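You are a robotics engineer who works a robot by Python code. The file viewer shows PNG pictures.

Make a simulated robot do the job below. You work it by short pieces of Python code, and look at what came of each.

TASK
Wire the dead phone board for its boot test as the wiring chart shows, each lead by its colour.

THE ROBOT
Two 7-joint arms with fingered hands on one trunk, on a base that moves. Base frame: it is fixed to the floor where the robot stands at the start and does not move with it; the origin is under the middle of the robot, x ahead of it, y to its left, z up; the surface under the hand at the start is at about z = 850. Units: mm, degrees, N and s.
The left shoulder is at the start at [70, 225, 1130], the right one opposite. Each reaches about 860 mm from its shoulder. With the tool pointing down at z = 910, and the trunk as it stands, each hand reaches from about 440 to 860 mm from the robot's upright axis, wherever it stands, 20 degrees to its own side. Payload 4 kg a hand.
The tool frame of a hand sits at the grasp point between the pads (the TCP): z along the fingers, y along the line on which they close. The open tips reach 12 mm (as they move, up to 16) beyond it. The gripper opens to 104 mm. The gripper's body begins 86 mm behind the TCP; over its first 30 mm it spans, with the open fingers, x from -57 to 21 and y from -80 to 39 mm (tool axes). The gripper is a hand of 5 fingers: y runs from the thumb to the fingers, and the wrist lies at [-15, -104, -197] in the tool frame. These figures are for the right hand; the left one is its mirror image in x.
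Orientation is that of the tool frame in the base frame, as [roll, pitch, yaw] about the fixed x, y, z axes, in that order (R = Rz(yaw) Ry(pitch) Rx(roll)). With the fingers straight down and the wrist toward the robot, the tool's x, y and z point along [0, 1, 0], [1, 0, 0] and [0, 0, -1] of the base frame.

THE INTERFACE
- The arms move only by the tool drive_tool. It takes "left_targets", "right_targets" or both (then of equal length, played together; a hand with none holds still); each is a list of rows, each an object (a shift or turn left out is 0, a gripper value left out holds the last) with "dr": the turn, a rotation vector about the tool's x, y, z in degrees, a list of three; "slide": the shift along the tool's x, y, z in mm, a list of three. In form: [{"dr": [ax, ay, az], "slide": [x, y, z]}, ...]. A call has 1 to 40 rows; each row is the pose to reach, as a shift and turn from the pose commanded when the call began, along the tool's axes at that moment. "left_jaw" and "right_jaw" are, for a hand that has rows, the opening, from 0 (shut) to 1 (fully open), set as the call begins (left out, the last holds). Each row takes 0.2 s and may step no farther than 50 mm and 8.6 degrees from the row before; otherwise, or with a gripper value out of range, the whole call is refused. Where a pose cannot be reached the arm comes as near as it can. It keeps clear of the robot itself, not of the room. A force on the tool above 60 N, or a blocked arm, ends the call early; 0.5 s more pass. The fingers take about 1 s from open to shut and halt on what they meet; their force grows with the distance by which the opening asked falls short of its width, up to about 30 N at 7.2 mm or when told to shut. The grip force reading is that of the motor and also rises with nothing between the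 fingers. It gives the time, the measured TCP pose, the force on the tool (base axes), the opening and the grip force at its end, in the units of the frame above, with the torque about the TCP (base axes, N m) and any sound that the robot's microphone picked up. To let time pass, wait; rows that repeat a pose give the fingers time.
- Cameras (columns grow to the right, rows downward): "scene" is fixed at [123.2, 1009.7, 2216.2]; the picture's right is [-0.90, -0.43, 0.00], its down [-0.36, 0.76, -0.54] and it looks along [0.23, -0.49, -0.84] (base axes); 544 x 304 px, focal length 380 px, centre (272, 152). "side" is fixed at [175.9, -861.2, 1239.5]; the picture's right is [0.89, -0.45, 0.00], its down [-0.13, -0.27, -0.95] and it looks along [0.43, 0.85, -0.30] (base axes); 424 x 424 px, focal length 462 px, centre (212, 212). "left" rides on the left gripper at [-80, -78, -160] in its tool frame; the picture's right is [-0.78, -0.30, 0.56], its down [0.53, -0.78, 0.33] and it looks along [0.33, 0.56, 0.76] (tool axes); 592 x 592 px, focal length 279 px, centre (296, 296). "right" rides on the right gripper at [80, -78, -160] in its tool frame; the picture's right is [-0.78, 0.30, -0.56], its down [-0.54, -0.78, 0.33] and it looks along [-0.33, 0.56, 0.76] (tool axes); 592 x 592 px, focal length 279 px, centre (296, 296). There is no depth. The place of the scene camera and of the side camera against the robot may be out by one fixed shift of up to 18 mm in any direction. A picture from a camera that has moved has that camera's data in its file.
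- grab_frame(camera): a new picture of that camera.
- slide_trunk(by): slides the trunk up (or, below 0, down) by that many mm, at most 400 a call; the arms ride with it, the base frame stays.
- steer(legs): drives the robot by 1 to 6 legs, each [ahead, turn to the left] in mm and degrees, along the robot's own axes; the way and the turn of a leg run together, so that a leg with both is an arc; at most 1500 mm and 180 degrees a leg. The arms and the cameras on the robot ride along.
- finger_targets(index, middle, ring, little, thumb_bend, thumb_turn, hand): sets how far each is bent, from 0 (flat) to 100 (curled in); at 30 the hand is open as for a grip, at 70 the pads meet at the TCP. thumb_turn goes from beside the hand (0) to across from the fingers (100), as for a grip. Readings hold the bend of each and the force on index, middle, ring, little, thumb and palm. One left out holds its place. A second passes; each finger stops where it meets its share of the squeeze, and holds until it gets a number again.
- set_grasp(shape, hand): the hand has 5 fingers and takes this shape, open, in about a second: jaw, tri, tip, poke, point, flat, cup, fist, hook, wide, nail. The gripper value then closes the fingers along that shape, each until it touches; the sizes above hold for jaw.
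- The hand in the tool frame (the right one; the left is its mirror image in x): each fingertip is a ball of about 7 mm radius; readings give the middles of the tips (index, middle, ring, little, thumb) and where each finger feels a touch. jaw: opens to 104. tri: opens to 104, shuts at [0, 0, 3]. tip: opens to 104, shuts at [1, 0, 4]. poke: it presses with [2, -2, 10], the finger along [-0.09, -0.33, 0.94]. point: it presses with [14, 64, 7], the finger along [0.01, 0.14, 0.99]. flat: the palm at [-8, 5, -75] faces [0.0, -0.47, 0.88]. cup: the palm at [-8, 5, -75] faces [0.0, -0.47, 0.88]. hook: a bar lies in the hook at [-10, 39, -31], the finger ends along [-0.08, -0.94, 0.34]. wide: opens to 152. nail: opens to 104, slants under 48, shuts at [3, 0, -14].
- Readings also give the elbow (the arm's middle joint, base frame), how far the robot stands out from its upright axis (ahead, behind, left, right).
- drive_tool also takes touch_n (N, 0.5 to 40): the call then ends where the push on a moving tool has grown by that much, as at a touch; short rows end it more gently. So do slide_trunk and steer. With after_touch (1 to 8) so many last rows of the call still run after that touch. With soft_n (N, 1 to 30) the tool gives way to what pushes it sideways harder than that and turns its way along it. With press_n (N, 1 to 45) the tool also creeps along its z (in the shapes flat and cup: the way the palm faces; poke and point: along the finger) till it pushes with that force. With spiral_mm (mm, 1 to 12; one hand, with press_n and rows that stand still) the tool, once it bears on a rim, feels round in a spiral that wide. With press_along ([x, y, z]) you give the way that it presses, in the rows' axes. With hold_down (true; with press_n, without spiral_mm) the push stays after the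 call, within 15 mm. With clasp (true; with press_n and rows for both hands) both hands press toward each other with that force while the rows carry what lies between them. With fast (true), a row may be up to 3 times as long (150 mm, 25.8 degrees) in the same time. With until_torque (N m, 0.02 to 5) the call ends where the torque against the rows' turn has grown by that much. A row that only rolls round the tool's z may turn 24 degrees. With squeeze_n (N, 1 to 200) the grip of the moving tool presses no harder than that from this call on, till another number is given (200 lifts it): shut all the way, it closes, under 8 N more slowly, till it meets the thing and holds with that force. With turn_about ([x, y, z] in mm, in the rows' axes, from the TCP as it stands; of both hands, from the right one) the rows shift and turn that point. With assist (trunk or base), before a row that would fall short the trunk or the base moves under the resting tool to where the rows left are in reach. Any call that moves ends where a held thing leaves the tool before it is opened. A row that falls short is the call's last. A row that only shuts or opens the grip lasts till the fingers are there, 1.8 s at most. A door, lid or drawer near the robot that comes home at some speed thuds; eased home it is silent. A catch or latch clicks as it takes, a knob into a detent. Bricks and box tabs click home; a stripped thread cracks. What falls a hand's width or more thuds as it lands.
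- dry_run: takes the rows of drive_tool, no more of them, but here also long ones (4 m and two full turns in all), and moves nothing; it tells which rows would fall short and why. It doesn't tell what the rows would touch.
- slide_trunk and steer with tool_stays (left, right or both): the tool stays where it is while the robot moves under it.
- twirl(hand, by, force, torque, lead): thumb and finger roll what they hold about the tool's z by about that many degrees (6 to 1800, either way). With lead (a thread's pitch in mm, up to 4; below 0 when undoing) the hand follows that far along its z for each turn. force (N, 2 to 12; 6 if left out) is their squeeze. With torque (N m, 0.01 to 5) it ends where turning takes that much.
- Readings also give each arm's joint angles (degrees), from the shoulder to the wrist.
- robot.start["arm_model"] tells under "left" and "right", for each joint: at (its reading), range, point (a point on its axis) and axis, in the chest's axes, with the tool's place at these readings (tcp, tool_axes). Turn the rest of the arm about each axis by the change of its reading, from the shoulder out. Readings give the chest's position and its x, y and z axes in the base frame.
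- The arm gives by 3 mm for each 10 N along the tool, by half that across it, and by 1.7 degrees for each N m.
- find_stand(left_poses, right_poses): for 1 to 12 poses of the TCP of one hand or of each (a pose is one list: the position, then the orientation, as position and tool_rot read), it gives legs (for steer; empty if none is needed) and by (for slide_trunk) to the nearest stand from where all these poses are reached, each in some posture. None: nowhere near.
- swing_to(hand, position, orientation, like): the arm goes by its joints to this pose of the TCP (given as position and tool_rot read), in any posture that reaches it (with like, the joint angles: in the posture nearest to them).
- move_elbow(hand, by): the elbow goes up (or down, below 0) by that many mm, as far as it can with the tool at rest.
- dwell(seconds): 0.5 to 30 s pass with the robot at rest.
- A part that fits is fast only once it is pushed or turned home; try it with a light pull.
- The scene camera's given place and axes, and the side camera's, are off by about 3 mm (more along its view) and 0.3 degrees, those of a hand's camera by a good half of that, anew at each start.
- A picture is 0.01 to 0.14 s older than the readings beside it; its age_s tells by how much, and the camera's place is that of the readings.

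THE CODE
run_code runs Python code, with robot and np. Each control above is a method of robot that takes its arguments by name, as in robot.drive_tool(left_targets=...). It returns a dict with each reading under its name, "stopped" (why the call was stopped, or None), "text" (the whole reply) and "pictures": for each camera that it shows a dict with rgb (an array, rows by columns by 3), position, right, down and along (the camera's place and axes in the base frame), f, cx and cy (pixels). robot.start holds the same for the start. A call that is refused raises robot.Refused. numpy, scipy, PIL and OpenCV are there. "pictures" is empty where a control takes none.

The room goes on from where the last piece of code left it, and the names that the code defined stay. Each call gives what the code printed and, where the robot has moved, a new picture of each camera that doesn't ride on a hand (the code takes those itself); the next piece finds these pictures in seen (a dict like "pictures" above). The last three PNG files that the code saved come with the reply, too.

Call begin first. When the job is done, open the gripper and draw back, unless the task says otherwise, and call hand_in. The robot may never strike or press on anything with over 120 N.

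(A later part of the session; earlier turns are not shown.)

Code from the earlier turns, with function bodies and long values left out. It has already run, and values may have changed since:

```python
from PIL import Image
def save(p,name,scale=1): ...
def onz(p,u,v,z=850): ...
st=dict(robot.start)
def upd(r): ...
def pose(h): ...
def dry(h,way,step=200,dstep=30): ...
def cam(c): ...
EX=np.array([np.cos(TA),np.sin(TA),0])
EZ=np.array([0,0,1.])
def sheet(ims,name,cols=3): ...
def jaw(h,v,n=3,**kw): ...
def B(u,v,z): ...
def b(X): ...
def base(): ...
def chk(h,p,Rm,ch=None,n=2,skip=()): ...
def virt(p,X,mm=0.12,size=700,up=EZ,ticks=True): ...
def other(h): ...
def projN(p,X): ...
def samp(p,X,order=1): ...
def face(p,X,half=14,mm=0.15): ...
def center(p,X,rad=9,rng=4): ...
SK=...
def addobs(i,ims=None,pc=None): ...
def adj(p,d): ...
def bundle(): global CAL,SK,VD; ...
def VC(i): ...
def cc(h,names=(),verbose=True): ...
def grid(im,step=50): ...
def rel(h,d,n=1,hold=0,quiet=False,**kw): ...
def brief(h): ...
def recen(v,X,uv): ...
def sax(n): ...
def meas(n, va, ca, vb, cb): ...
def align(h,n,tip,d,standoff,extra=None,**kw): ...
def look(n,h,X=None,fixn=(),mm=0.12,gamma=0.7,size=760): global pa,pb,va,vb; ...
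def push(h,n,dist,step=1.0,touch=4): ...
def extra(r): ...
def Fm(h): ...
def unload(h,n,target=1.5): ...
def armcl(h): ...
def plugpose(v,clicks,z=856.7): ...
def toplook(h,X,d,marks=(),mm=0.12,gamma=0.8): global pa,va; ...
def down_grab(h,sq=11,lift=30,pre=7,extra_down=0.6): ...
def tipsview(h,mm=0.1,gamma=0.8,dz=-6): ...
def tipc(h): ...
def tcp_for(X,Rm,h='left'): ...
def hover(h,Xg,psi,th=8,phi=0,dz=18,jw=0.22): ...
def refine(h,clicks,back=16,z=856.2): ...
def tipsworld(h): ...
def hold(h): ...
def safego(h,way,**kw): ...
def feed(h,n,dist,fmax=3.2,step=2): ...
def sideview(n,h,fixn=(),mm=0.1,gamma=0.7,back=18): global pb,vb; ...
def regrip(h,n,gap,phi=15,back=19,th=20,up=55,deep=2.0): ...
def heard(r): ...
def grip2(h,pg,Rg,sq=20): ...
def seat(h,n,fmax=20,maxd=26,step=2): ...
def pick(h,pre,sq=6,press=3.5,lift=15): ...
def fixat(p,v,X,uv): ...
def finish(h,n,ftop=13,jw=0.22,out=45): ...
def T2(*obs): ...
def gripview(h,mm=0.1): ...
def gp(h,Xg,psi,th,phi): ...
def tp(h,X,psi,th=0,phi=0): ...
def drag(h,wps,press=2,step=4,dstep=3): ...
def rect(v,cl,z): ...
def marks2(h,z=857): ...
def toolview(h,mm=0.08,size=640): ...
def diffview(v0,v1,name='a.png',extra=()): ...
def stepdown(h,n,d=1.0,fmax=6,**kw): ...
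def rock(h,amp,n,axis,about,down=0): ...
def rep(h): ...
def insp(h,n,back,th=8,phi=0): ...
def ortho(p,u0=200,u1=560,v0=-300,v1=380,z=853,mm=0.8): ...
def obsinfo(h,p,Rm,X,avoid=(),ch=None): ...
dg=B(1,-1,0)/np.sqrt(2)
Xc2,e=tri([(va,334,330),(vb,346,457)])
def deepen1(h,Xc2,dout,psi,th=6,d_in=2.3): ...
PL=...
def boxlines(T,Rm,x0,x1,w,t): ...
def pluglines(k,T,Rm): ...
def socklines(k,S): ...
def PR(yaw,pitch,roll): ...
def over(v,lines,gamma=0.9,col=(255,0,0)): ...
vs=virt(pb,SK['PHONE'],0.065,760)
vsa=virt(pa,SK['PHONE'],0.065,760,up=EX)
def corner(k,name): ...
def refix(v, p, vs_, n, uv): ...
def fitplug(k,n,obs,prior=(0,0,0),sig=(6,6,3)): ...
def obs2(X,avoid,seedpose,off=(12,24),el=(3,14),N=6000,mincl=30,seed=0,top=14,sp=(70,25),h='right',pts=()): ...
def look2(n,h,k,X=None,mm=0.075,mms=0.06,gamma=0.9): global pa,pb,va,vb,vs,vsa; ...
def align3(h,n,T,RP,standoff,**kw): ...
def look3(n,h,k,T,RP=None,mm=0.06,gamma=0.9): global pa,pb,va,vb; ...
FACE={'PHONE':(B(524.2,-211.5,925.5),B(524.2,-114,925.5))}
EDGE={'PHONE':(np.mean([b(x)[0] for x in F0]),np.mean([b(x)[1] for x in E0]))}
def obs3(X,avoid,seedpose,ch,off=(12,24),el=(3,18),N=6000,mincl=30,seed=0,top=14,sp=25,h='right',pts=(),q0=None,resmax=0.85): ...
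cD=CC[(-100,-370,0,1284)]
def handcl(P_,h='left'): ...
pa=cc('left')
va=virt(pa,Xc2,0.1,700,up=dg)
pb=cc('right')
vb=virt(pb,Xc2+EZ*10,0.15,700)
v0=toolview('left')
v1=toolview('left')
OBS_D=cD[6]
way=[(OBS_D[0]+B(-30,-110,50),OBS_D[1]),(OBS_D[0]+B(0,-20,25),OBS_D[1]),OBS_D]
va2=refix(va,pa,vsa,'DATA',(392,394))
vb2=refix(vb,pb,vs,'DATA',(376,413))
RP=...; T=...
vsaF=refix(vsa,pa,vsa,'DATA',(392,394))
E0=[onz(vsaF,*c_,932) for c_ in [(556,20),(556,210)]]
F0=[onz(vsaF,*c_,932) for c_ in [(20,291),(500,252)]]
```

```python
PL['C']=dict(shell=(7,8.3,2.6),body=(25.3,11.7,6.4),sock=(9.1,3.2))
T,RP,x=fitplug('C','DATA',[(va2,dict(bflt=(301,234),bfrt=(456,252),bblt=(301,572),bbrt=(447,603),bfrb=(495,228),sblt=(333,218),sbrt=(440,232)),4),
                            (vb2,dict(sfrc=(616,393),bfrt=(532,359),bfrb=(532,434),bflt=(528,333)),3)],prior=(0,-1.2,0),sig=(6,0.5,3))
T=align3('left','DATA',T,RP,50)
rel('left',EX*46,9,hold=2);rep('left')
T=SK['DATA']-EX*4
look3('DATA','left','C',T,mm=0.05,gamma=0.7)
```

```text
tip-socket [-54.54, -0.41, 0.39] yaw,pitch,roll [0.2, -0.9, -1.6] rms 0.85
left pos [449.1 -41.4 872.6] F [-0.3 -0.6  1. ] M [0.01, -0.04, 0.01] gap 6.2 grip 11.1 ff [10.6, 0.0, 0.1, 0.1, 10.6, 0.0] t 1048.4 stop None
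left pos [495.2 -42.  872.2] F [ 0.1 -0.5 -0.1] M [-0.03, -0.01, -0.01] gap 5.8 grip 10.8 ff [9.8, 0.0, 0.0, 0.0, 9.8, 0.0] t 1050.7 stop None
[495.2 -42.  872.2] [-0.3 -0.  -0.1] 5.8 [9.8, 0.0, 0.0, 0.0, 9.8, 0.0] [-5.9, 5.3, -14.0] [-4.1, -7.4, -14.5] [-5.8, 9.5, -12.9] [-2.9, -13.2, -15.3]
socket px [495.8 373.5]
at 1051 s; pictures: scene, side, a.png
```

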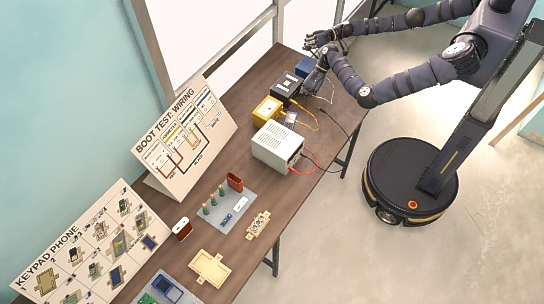

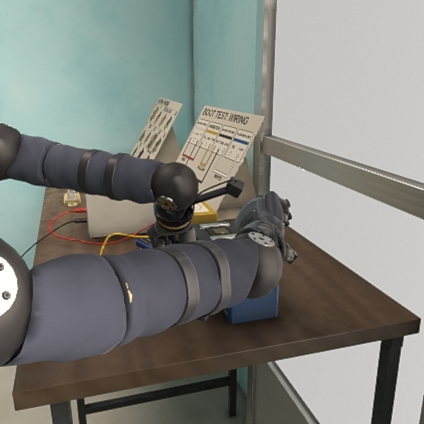

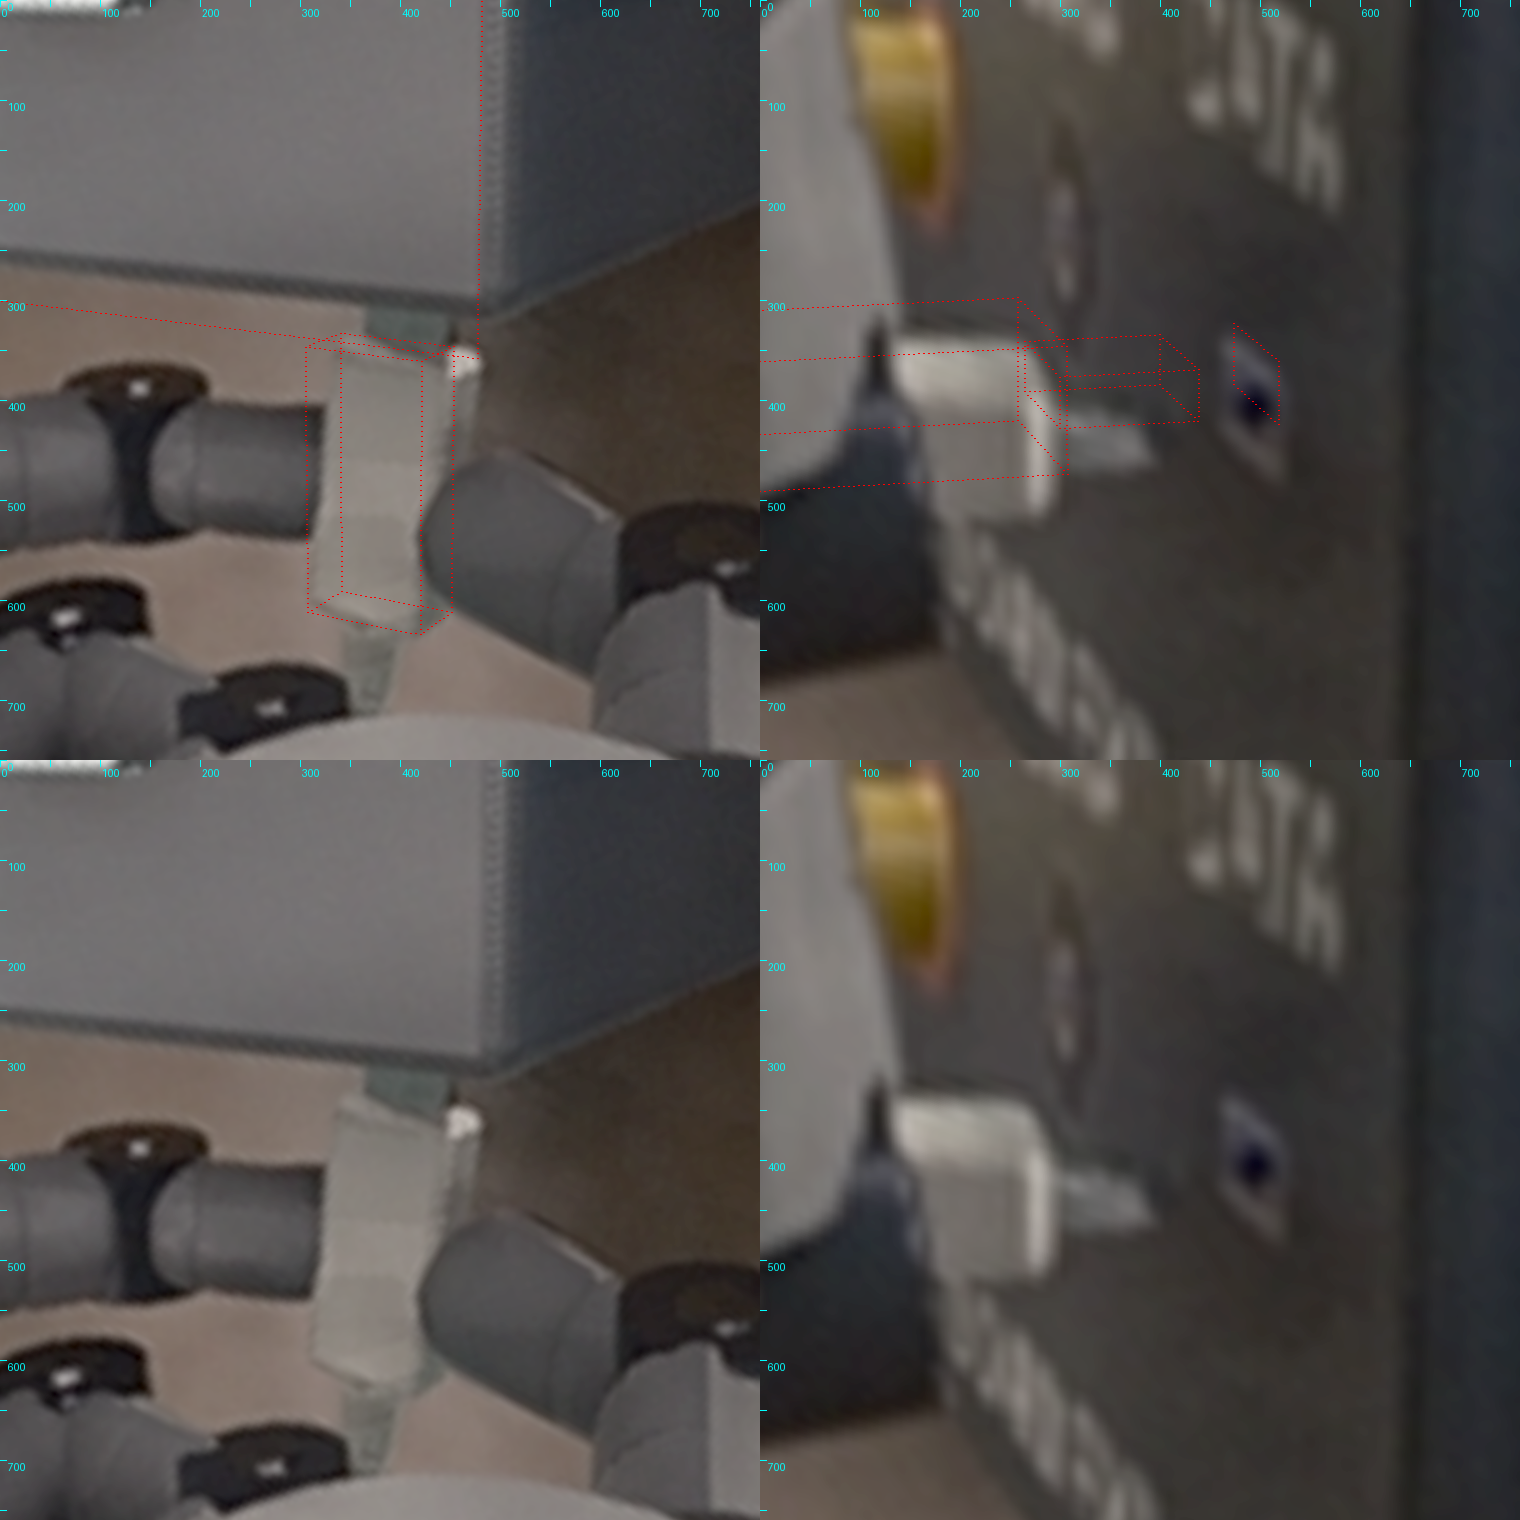

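```python
E0=[onz(vsaF,*c_,925) for c_ in [(556,20),(556,210)]];F0=[onz(vsaF,*c_,925) for c_ in [(20,291),(500,252)]];print([b(x) for x in E0+F0])
EDGE['DATA']=(np.mean([b(x)[0] for x in F0]),np.mean([b(x)[1] for x in E0]))
FACE['DATA']=(B(EDGE['DATA'][0],EDGE['DATA'][1],925),B(EDGE['DATA'][0],60,925))
def edgefix(n,va,ec,fc):
    E1=[onz(va,*c_,925) for c_ in ec];F1=[onz(va,*c_,925) for c_ in fc]
    d=B(EDGE[n][0]-np.mean([b(x)[0] for x in F1]),EDGE[n][1]-np.mean([b(x)[1] for x in E1]),0);print('cam shift',b(d))
    q=dict(va);q['position']=va['position']+d;return q
va2=edgefix('DATA',va,[(501,20),(498,270)],[(20,253),(450,301)])
vb2=refix(vb,pb,vb,'DATA',(494,407))
T,RP,x=fitplug('C','DATA',[(va2,dict(bflt=(335,346),bfrt=(450,368),bblt=(310,604),bbrt=(414,636),bfrb=(484,354)),4),
                            (vb2,dict(bfrt=(297,392),bfrb=(297,518),bflt=(262,340)),4)],prior=(-5,-2,0),sig=(3,1.0,1.5))
sheet([over(va2,pluglines('C',T,RP),0.7),over(vb2,pluglines('C',T,RP)+socklines('C',SK['DATA']),0.6)],'a.png')
```

```text
[array([537.4, -70.6, 925. ]), array([528. , -70.6, 925. ]), array([526.3, -39.5, 925. ]), array([526.2, -67.6, 925. ])]
cam shift [-0.6  1.1  0. ]
tip-socket [-4.39, -2.28, -0.34] yaw,pitch,roll [-5.2, -1.6, -0.3] rms 0.72
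at 1051 s; pictures: a.png
```

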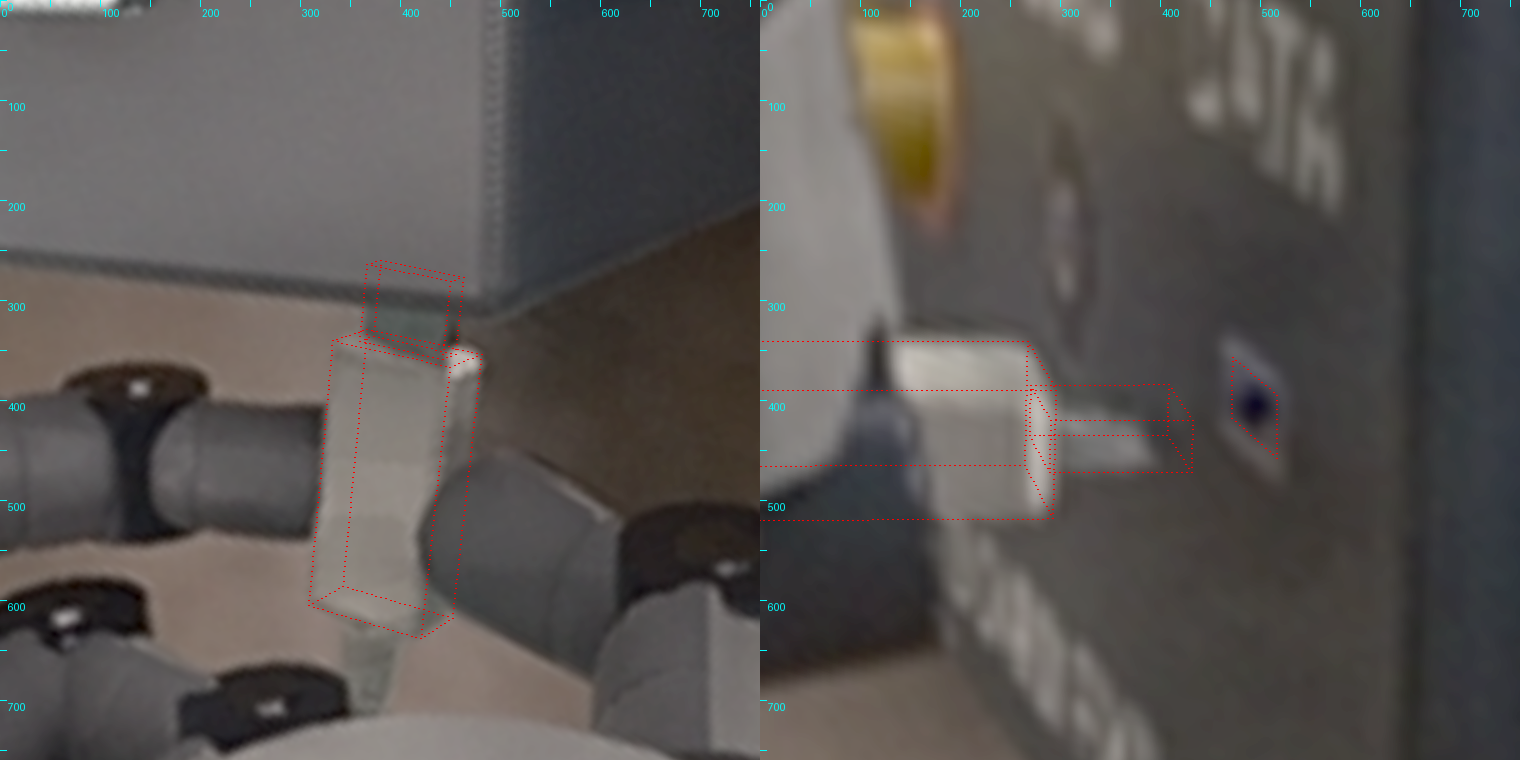

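```python
T=align3('left','DATA',T,RP,3);upd(robot.dwell(seconds=1));rep('left')
look3('DATA','left','C',T,mm=0.05,gamma=0.6)
```

```text
left pos [495.6 -39.5 871.7] F [1.  0.8 0.2] M [-0.02, 0.01, -0.03] gap 5.8 grip 11.4 ff [9.9, 0.0, 0.0, 0.0, 9.8, 0.1] t 1052.2 stop None
[495.6 -39.3 871.8] [-0.1 -0.1 -0.1] 5.8 [10.1, 0.0, 0.0, 0.0, 10.2, 0.0] [-6.2, 3.9, -13.3] [-4.5, -8.0, -14.8] [-5.8, 9.5, -12.9] [-4.7, -13.1, -15.2]
socket px [495.8 373.5]
at 1053 s; pictures: scene, side, a.png
```

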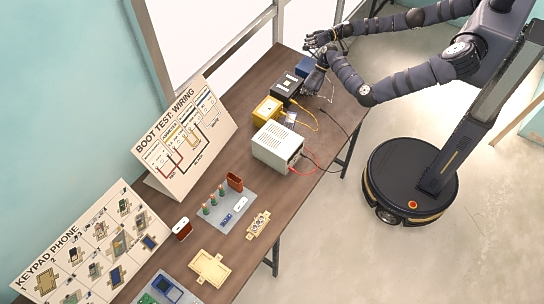

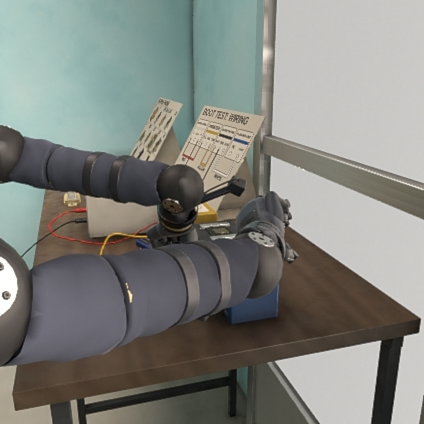

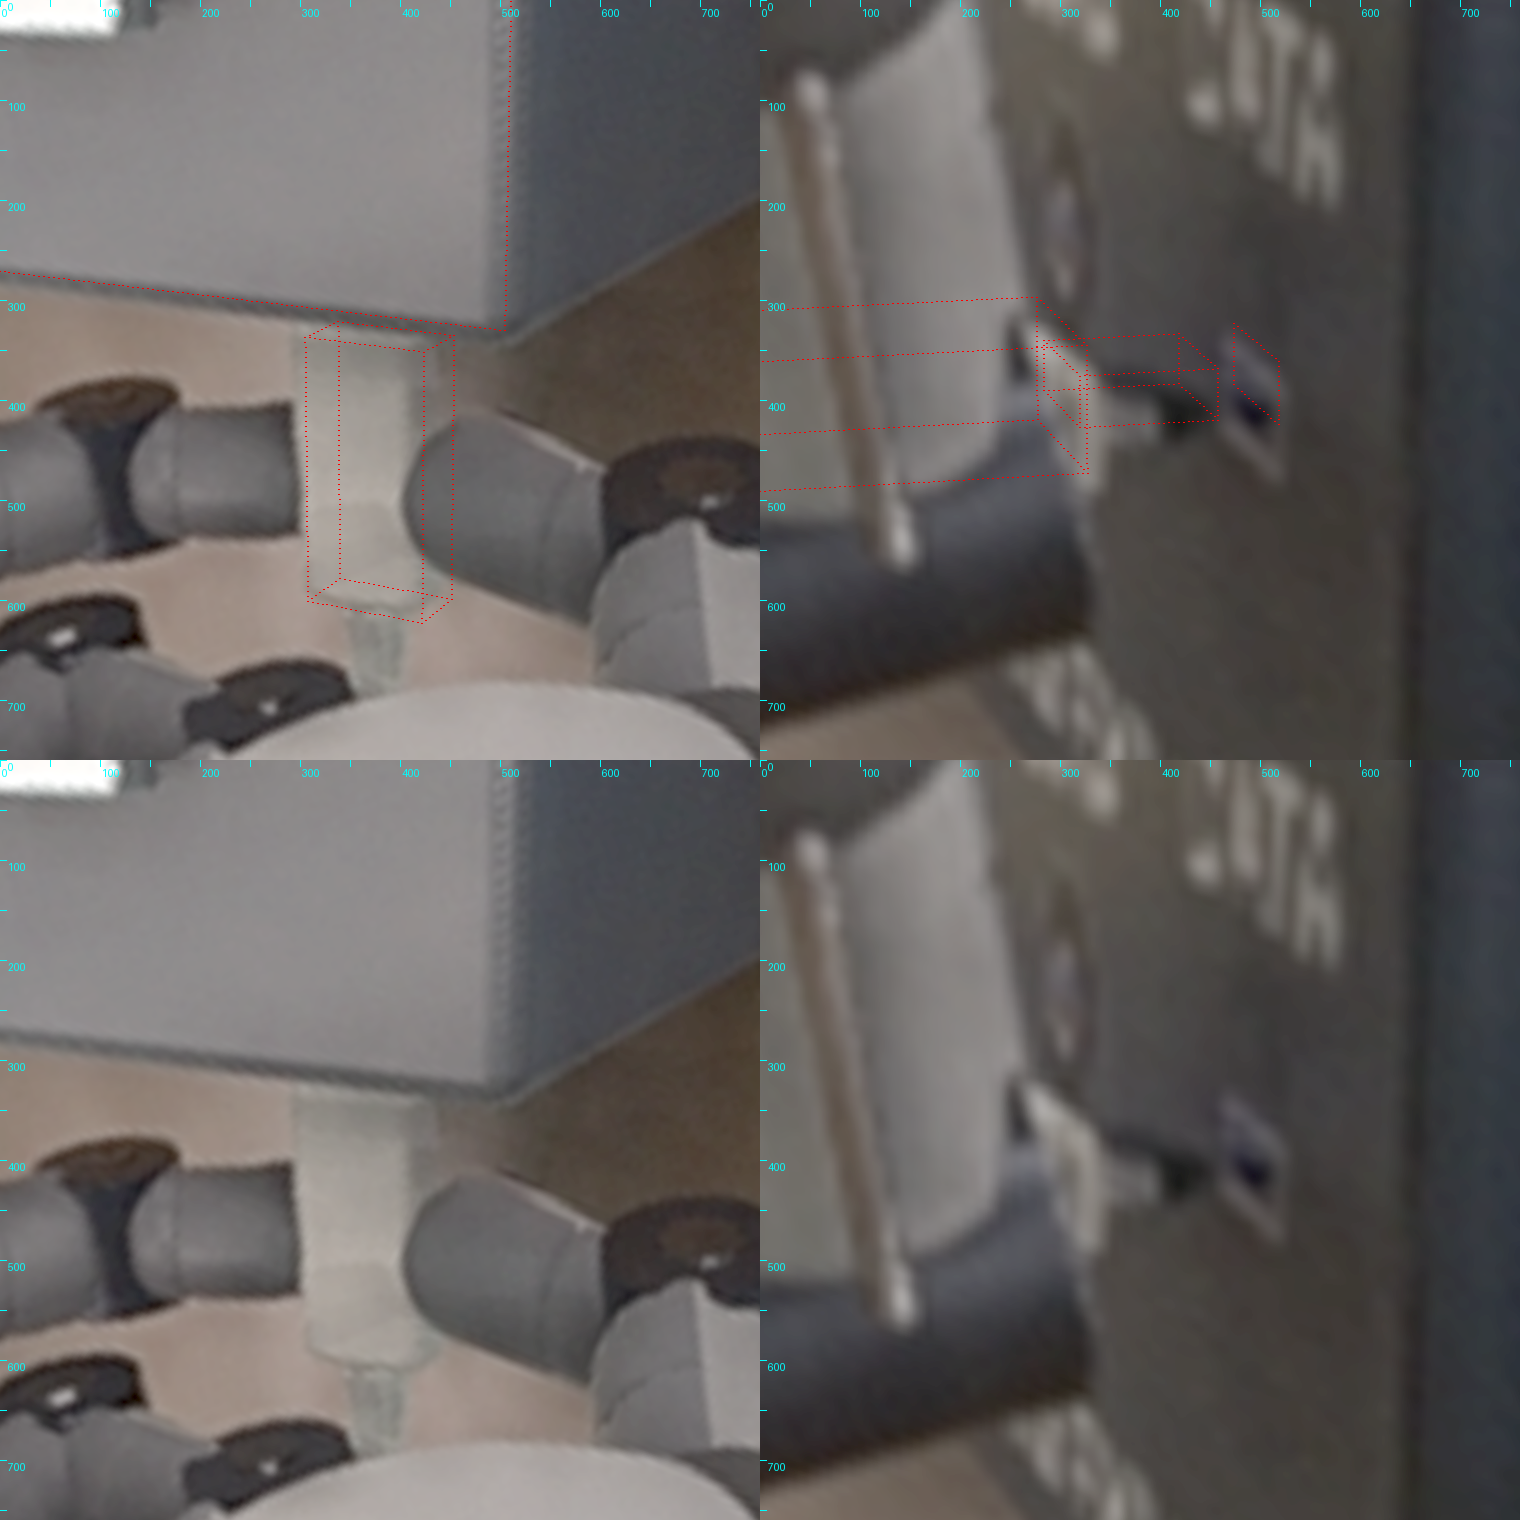

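```python
va2=edgefix('DATA',va,[(506,20),(503,300)],[(20,277),(450,326)])
vb2=refix(vb,pb,vb,'DATA',(494,407))
T,RP,x=fitplug('C','DATA',[(va2,dict(bflt=(292,332),bfrt=(408,345),bblt=(307,598),bbrt=(419,617),bfrb=(442,332)),4),
                            (vb2,dict(bfrt=(343,372),bfrb=(343,497),bflt=(280,320),sbrt=(338,400),sbrb=(338,450)),4)],prior=(2,0,0),sig=(3,1.0,1.5))
sheet([over(va2,pluglines('C',T,RP),0.9),over(vb2,pluglines('C',T,RP)+socklines('C',SK['DATA']),0.6)],'a.png')
```

```text
cam shift [ 0.2 -0.2  0. ]
tip-socket [-2.18, 1.11, 0.27] yaw,pitch,roll [2.4, -0.1, 0.1] rms 0.61
at 1053 s; pictures: a.png
```

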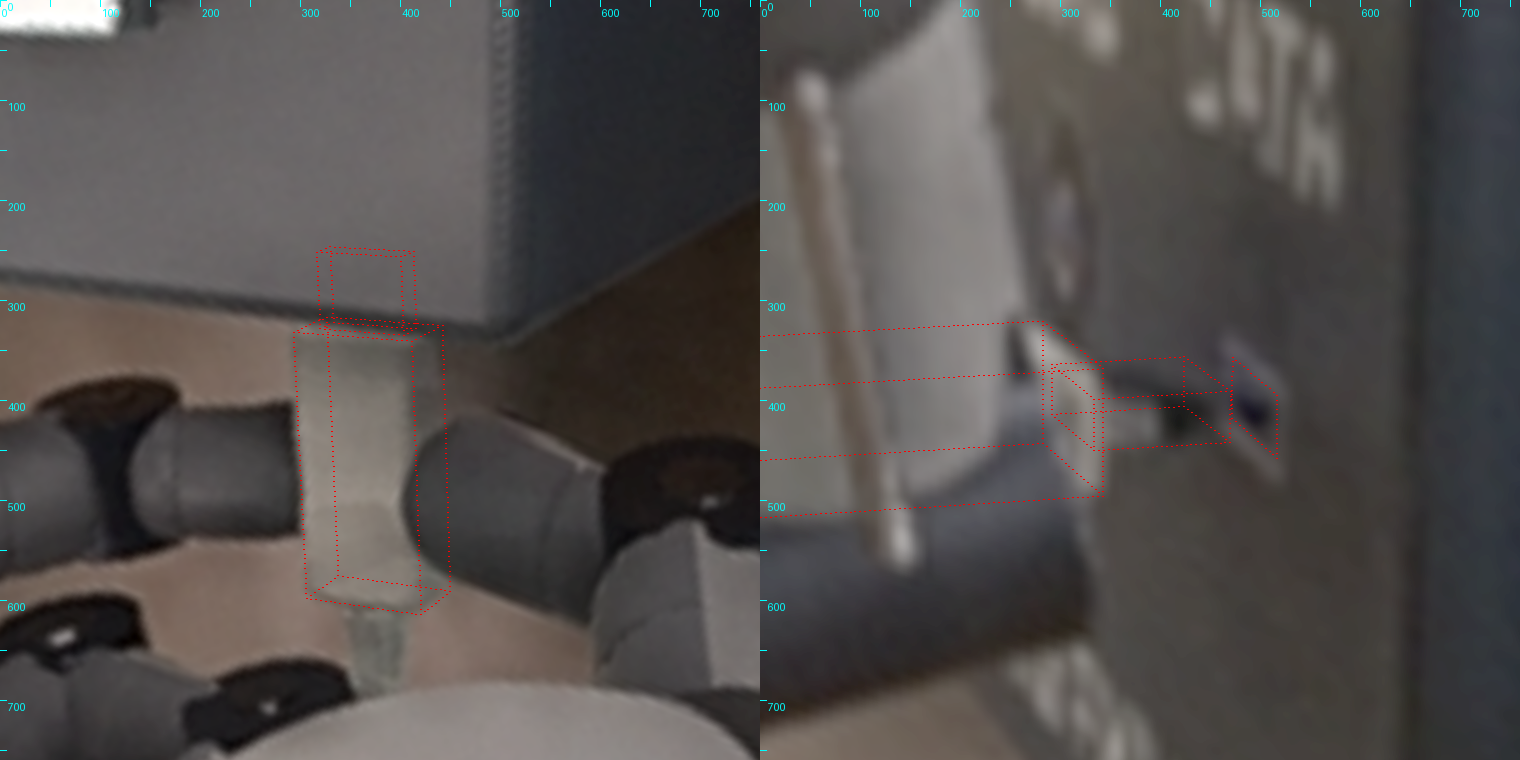

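```python
T=align3('left','DATA',T,PR(1.8,0,0),1.8);rep('left')
pa=cc('left');va=virt(pa,SK['DATA']-EX*14,0.09,760,up=EX)
i0=over(va,pluglines('C',T,PR(0,0,0))[12:]+[FACE['DATA'],(FACE['DATA'][0],FACE['DATA'][0]+EX*30)],0.9)
im0=sideview('DATA','left',mm=0.05,gamma=0.6,back=6)
feed('left','DATA',5,fmax=3,step=1.0)
im1=sideview('DATA','left',mm=0.05,gamma=0.6,back=6)
pa=cc('left');va=virt(pa,SK['DATA']-EX*14,0.09,760,up=EX)
i1=over(va,pluglines('C',SK['DATA']+EX*2,PR(0,0,0))[12:]+[FACE['DATA'],(FACE['DATA'][0],FACE['DATA'][0]+EX*30)],0.9)
sheet([i0,im0,i1,im1],'a.png',cols=2)
```

```text
left pos [497.8 -41.5 871. ] F [ 0.2  0.1 -0.2] M [-0.01, -0.01, 0.02] gap 5.8 grip 11.1 ff [10.2, 0.0, 0.1, 0.0, 10.2, 0.0] t 1053.8 stop None
[497.8 -41.5 871. ] [ 0.1 -0.1  0.2] 5.8 [10.2, 0.0, 0.1, 0.0, 10.2, 0.0] [-6.2, 3.7, -14.1] [-5.5, -8.2, -15.3] [-5.8, 9.5, -12.9] [-4.7, -13.1, -15.2]
   [-0.6 -0.4  0.1] F [-0.5  0.1 -0.3] ff [10.3, 0.0, 0.1, 0.1, 10.1, 0.0] 5.8 
   [1.5 0.5 0.8] F [-1.5 -0.3 -0.1] ff [10.4, 0.1, 0.0, 0.1, 10.1, 0.0] 5.8 
   [ 1.4 -0.5  1.1] F [-2.6 -0.3 -0.4] ff [10.5, 0.1, 0.0, 0.0, 10.2, 0.0] 5.8 
   [ 2.8 -0.7  2.1] F [-3.   0.8 -0.1] ff [10.5, 0.0, 0.0, 0.1, 10.1, 0.0] 5.8 
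   [ 3.  -0.8  2. ] F [-3.6  0.3  0.1] ff [10.6, 0.0, 0.0, 0.0, 10.2, 0.0] 5.8
at 1059 s; pictures: scene, side, a.png
```

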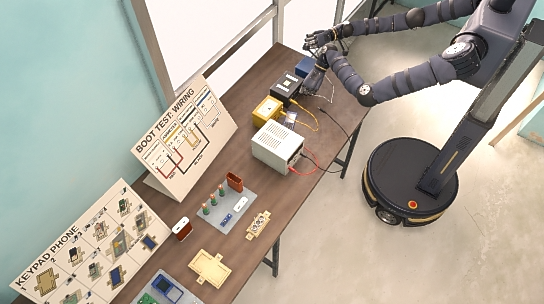

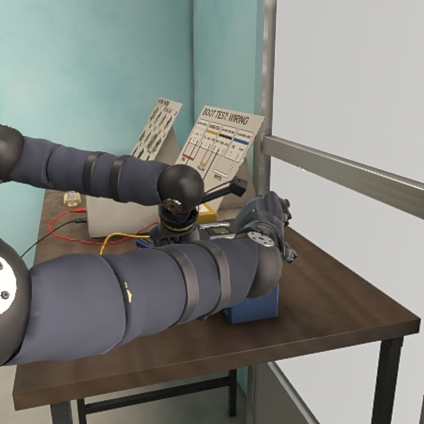

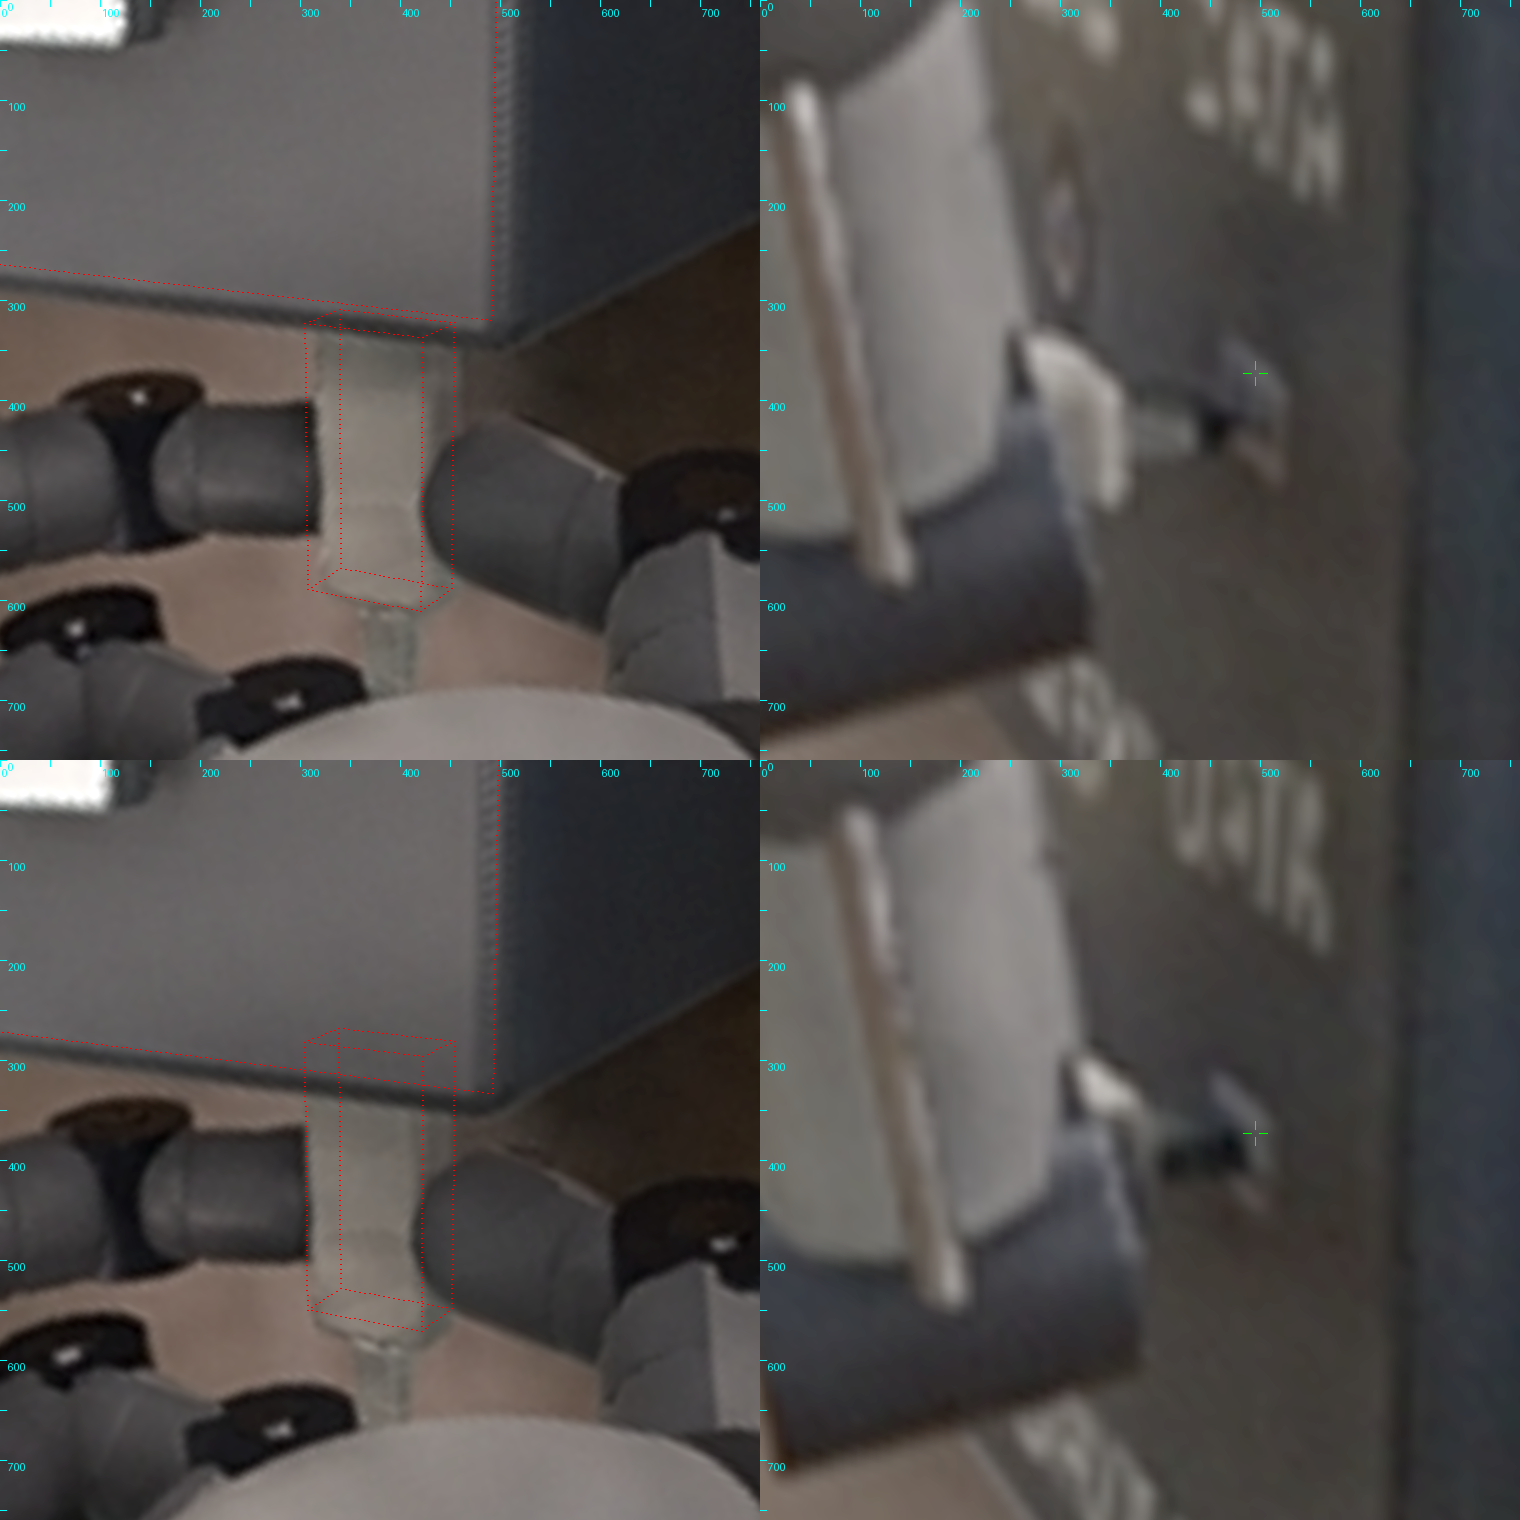

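```python
sn=seat('left','DATA',fmax=11,maxd=10,step=1.0);print(sn);rep('left')
im1=sideview('DATA','left',mm=0.07,gamma=0.6,back=12)
pa=cc('left');va=virt(pa,SK['DATA']-EX*14,0.09,760,up=EX)
i1=over(va,pluglines('C',SK['DATA']+EX*7,PR(0,0,0))[12:]+[FACE['DATA'],(FACE['DATA'][0],FACE['DATA'][0]+EX*30)],0.9)
sheet([i1,im1],'a.png')
```

```text
[0.2 1.2 0.3] F [-5.4  0.1 -0.6] ff [10.3, 0.1, 0.0, 0.0, 10.5, 0.0] 5.8 [] 
   [ 0.8  0.9 -0.2] F [-6.3  0.1 -0.5] ff [10.6, 0.0, 0.0, 0.0, 10.3, 0.0] 5.8 [] 
   [ 0.9  0.2 -0.8] F [-7.   0.2 -0.8] ff [10.5, 0.1, 0.1, 0.1, 10.3, 0.0] 5.8 [] 
   [ 2.4  1.9 -1.5] F [-7.7  0.1 -0.7] ff [10.1, 0.1, 0.0, 0.0, 10.6, 0.0] 5.8 [] 
   [ 1.6 -0.  -1. ] F [-8.7 -0.1 -1. ] ff [10.3, 0.0, 0.0, 0.0, 10.7, 0.1] 5.8 [] 
   [ 2.2 -0.1 -1.1] F [-9.6  0.3 -0.4] ff [10.3, 0.0, 0.0, 0.0, 10.7, 0.1] 5.8 [] 
   [ 4.3  1.4 -2.3] F [-9.9  0.8 -0.9] ff [10.3, 0.2, 0.0, 0.1, 10.5, 0.2] 5.8 [] 
   [ 6.2  1.9 -2.6] F [-8.1  0.8 -0.3] ff [10.4, 0.1, 0.0, 0.0, 10.3, 0.1] 5.8 ['heard: snap'] 
   after [ 6.9  0.9 -2.2] [-11.2  -0.6   0.3] []
True
[507.6 -41.4 870.8] [-11.2  -0.6   0.3] 5.8 [9.9, 0.0, 0.1, 0.1, 11.1, 0.0] [-5.3, 5.3, -13.7] [-2.5, -8.7, -15.3] [-5.8, 9.5, -12.9] [-3.2, -13.7, -15.9]
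at 1068 s; pictures: scene, side, a.png
```

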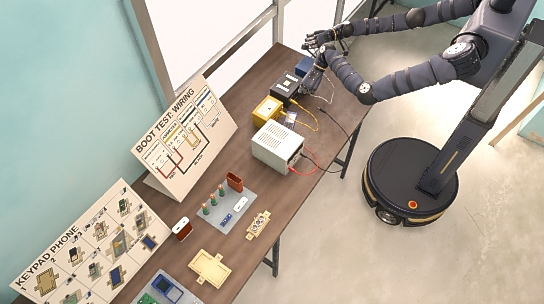

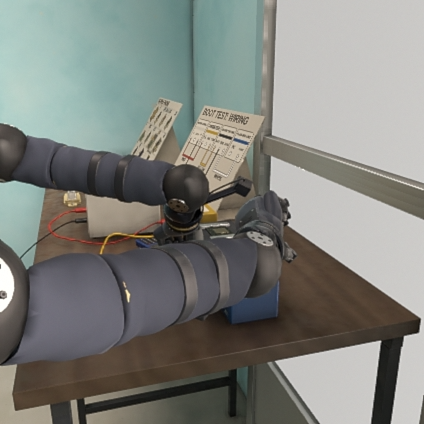

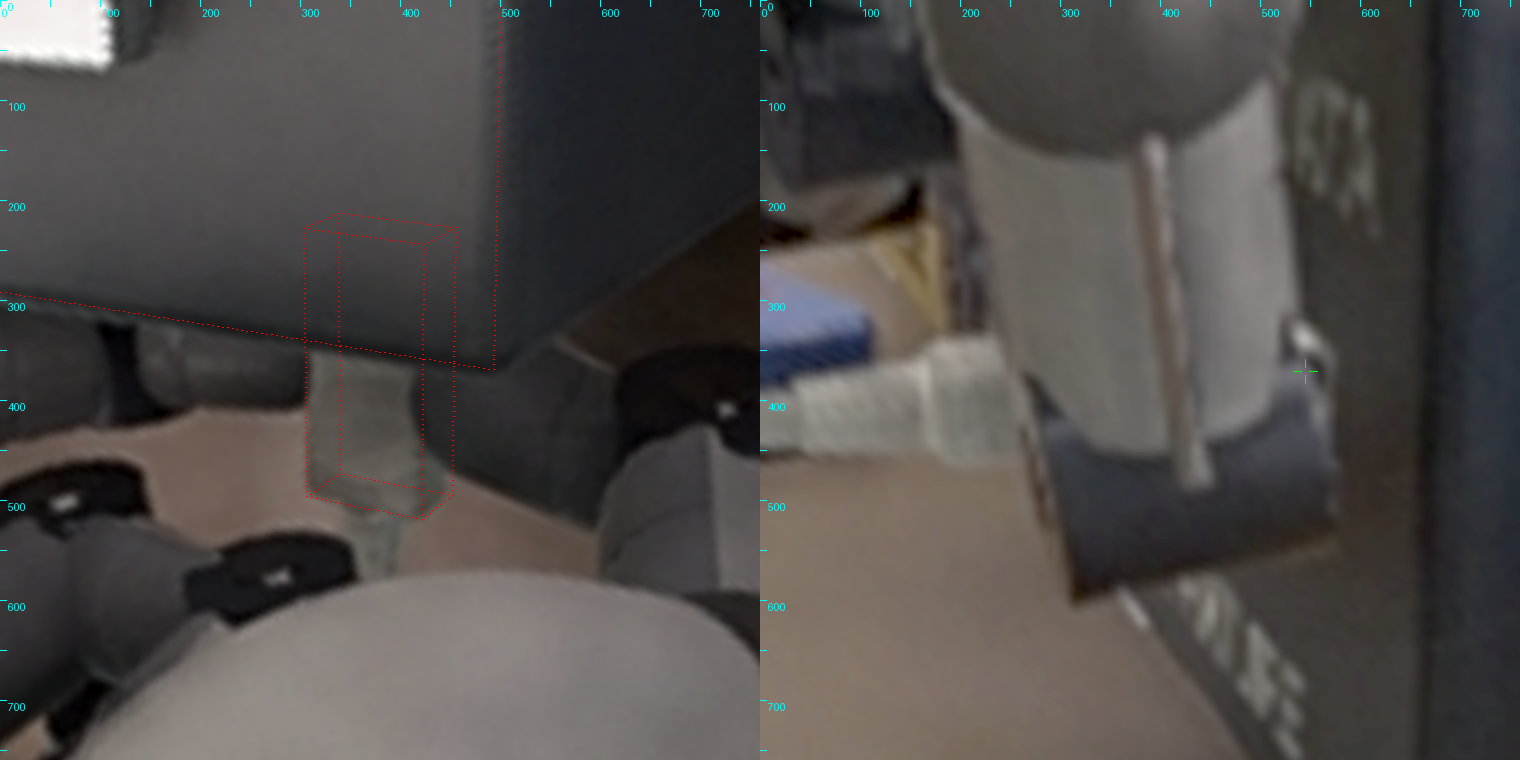

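```python
finish('left','DATA',ftop=11,jw=0.24,out=60)
print(st.get('stopped'))
im=sideview('DATA','left')
p=cc('left')
sheet([im,Image.fromarray(p['rgb']).resize((760,760))],'a.png')
```

```text
pull [-2.8 -0.3 -0.3] []
   pull [ 1.1 -0.4  0.2] []
   pull [ 2.8 -1.   0.7] []
left pos [504.7 -41.4 870.8] F [ 0.2  0.3 -0.2] M [0.02, 0.0, 0.0] gap 25.1 grip 0.1 ff [0.0, 0.1, 0.0, 0.0, 0.1, 0.1] t 1073.8 stop None
left pos [496.5 -44.  931.9] F [ 0.4 -0.8 -0.1] M [0.02, 0.0, 0.0] gap 25.1 grip 0.0 ff [0.0, 0.0, 0.0, 0.0, 0.0, 0.0] t 1076.6 stop None
None
at 1077 s; pictures: scene, side, a.png
```

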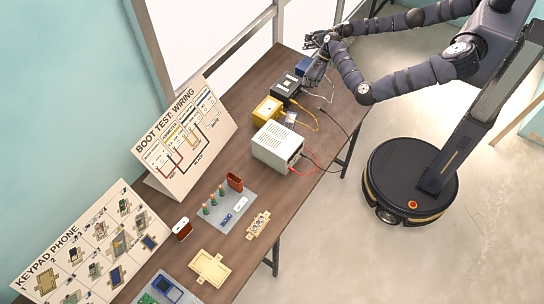

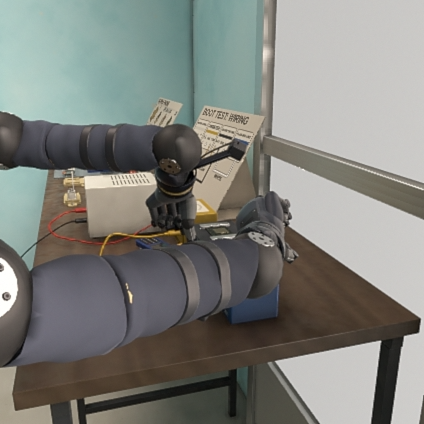

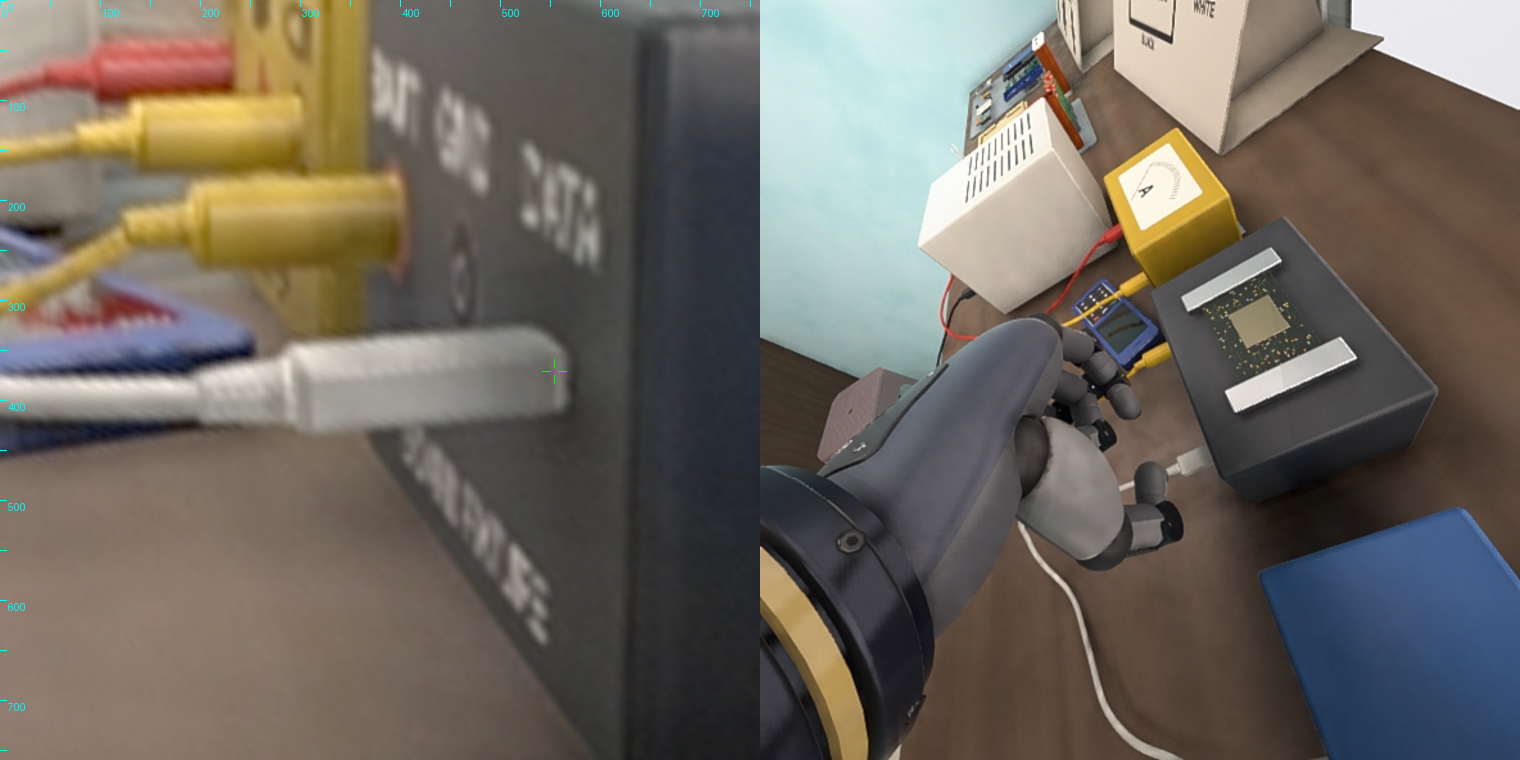

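```python
h='left'
p0,R0=pose(h)
rel(h,B(-20,0,30)-B(0,0,0),3,quiet=True)
pg,Rg=gp('left',B(388,-3,856+75),-8,6,0)
safego('left',[(pg,Rg)],step=15,dstep=4,hold=1,quiet=True,jaw=0.24);brief('left')
im=toplook('left',B(388,-3,856),EX,mm=0.25)
p=cc('right')
sheet([im,Image.fromarray(pa['rgb']).resize((760,760))],'a.png')
```

```text
armcl (208.0, 'fix', 4)
left pos [386.3  -3.4 916.6] F [0.4 0.8 0.1] M [0.01, -0.04, 0.02] gap 25.1 grip 0.1 ff [0.0, 0.0, 0.0, 0.1, 0.1, 0.0] t 1079.7 stop None
at 1080 s; pictures: scene, side, a.png
```

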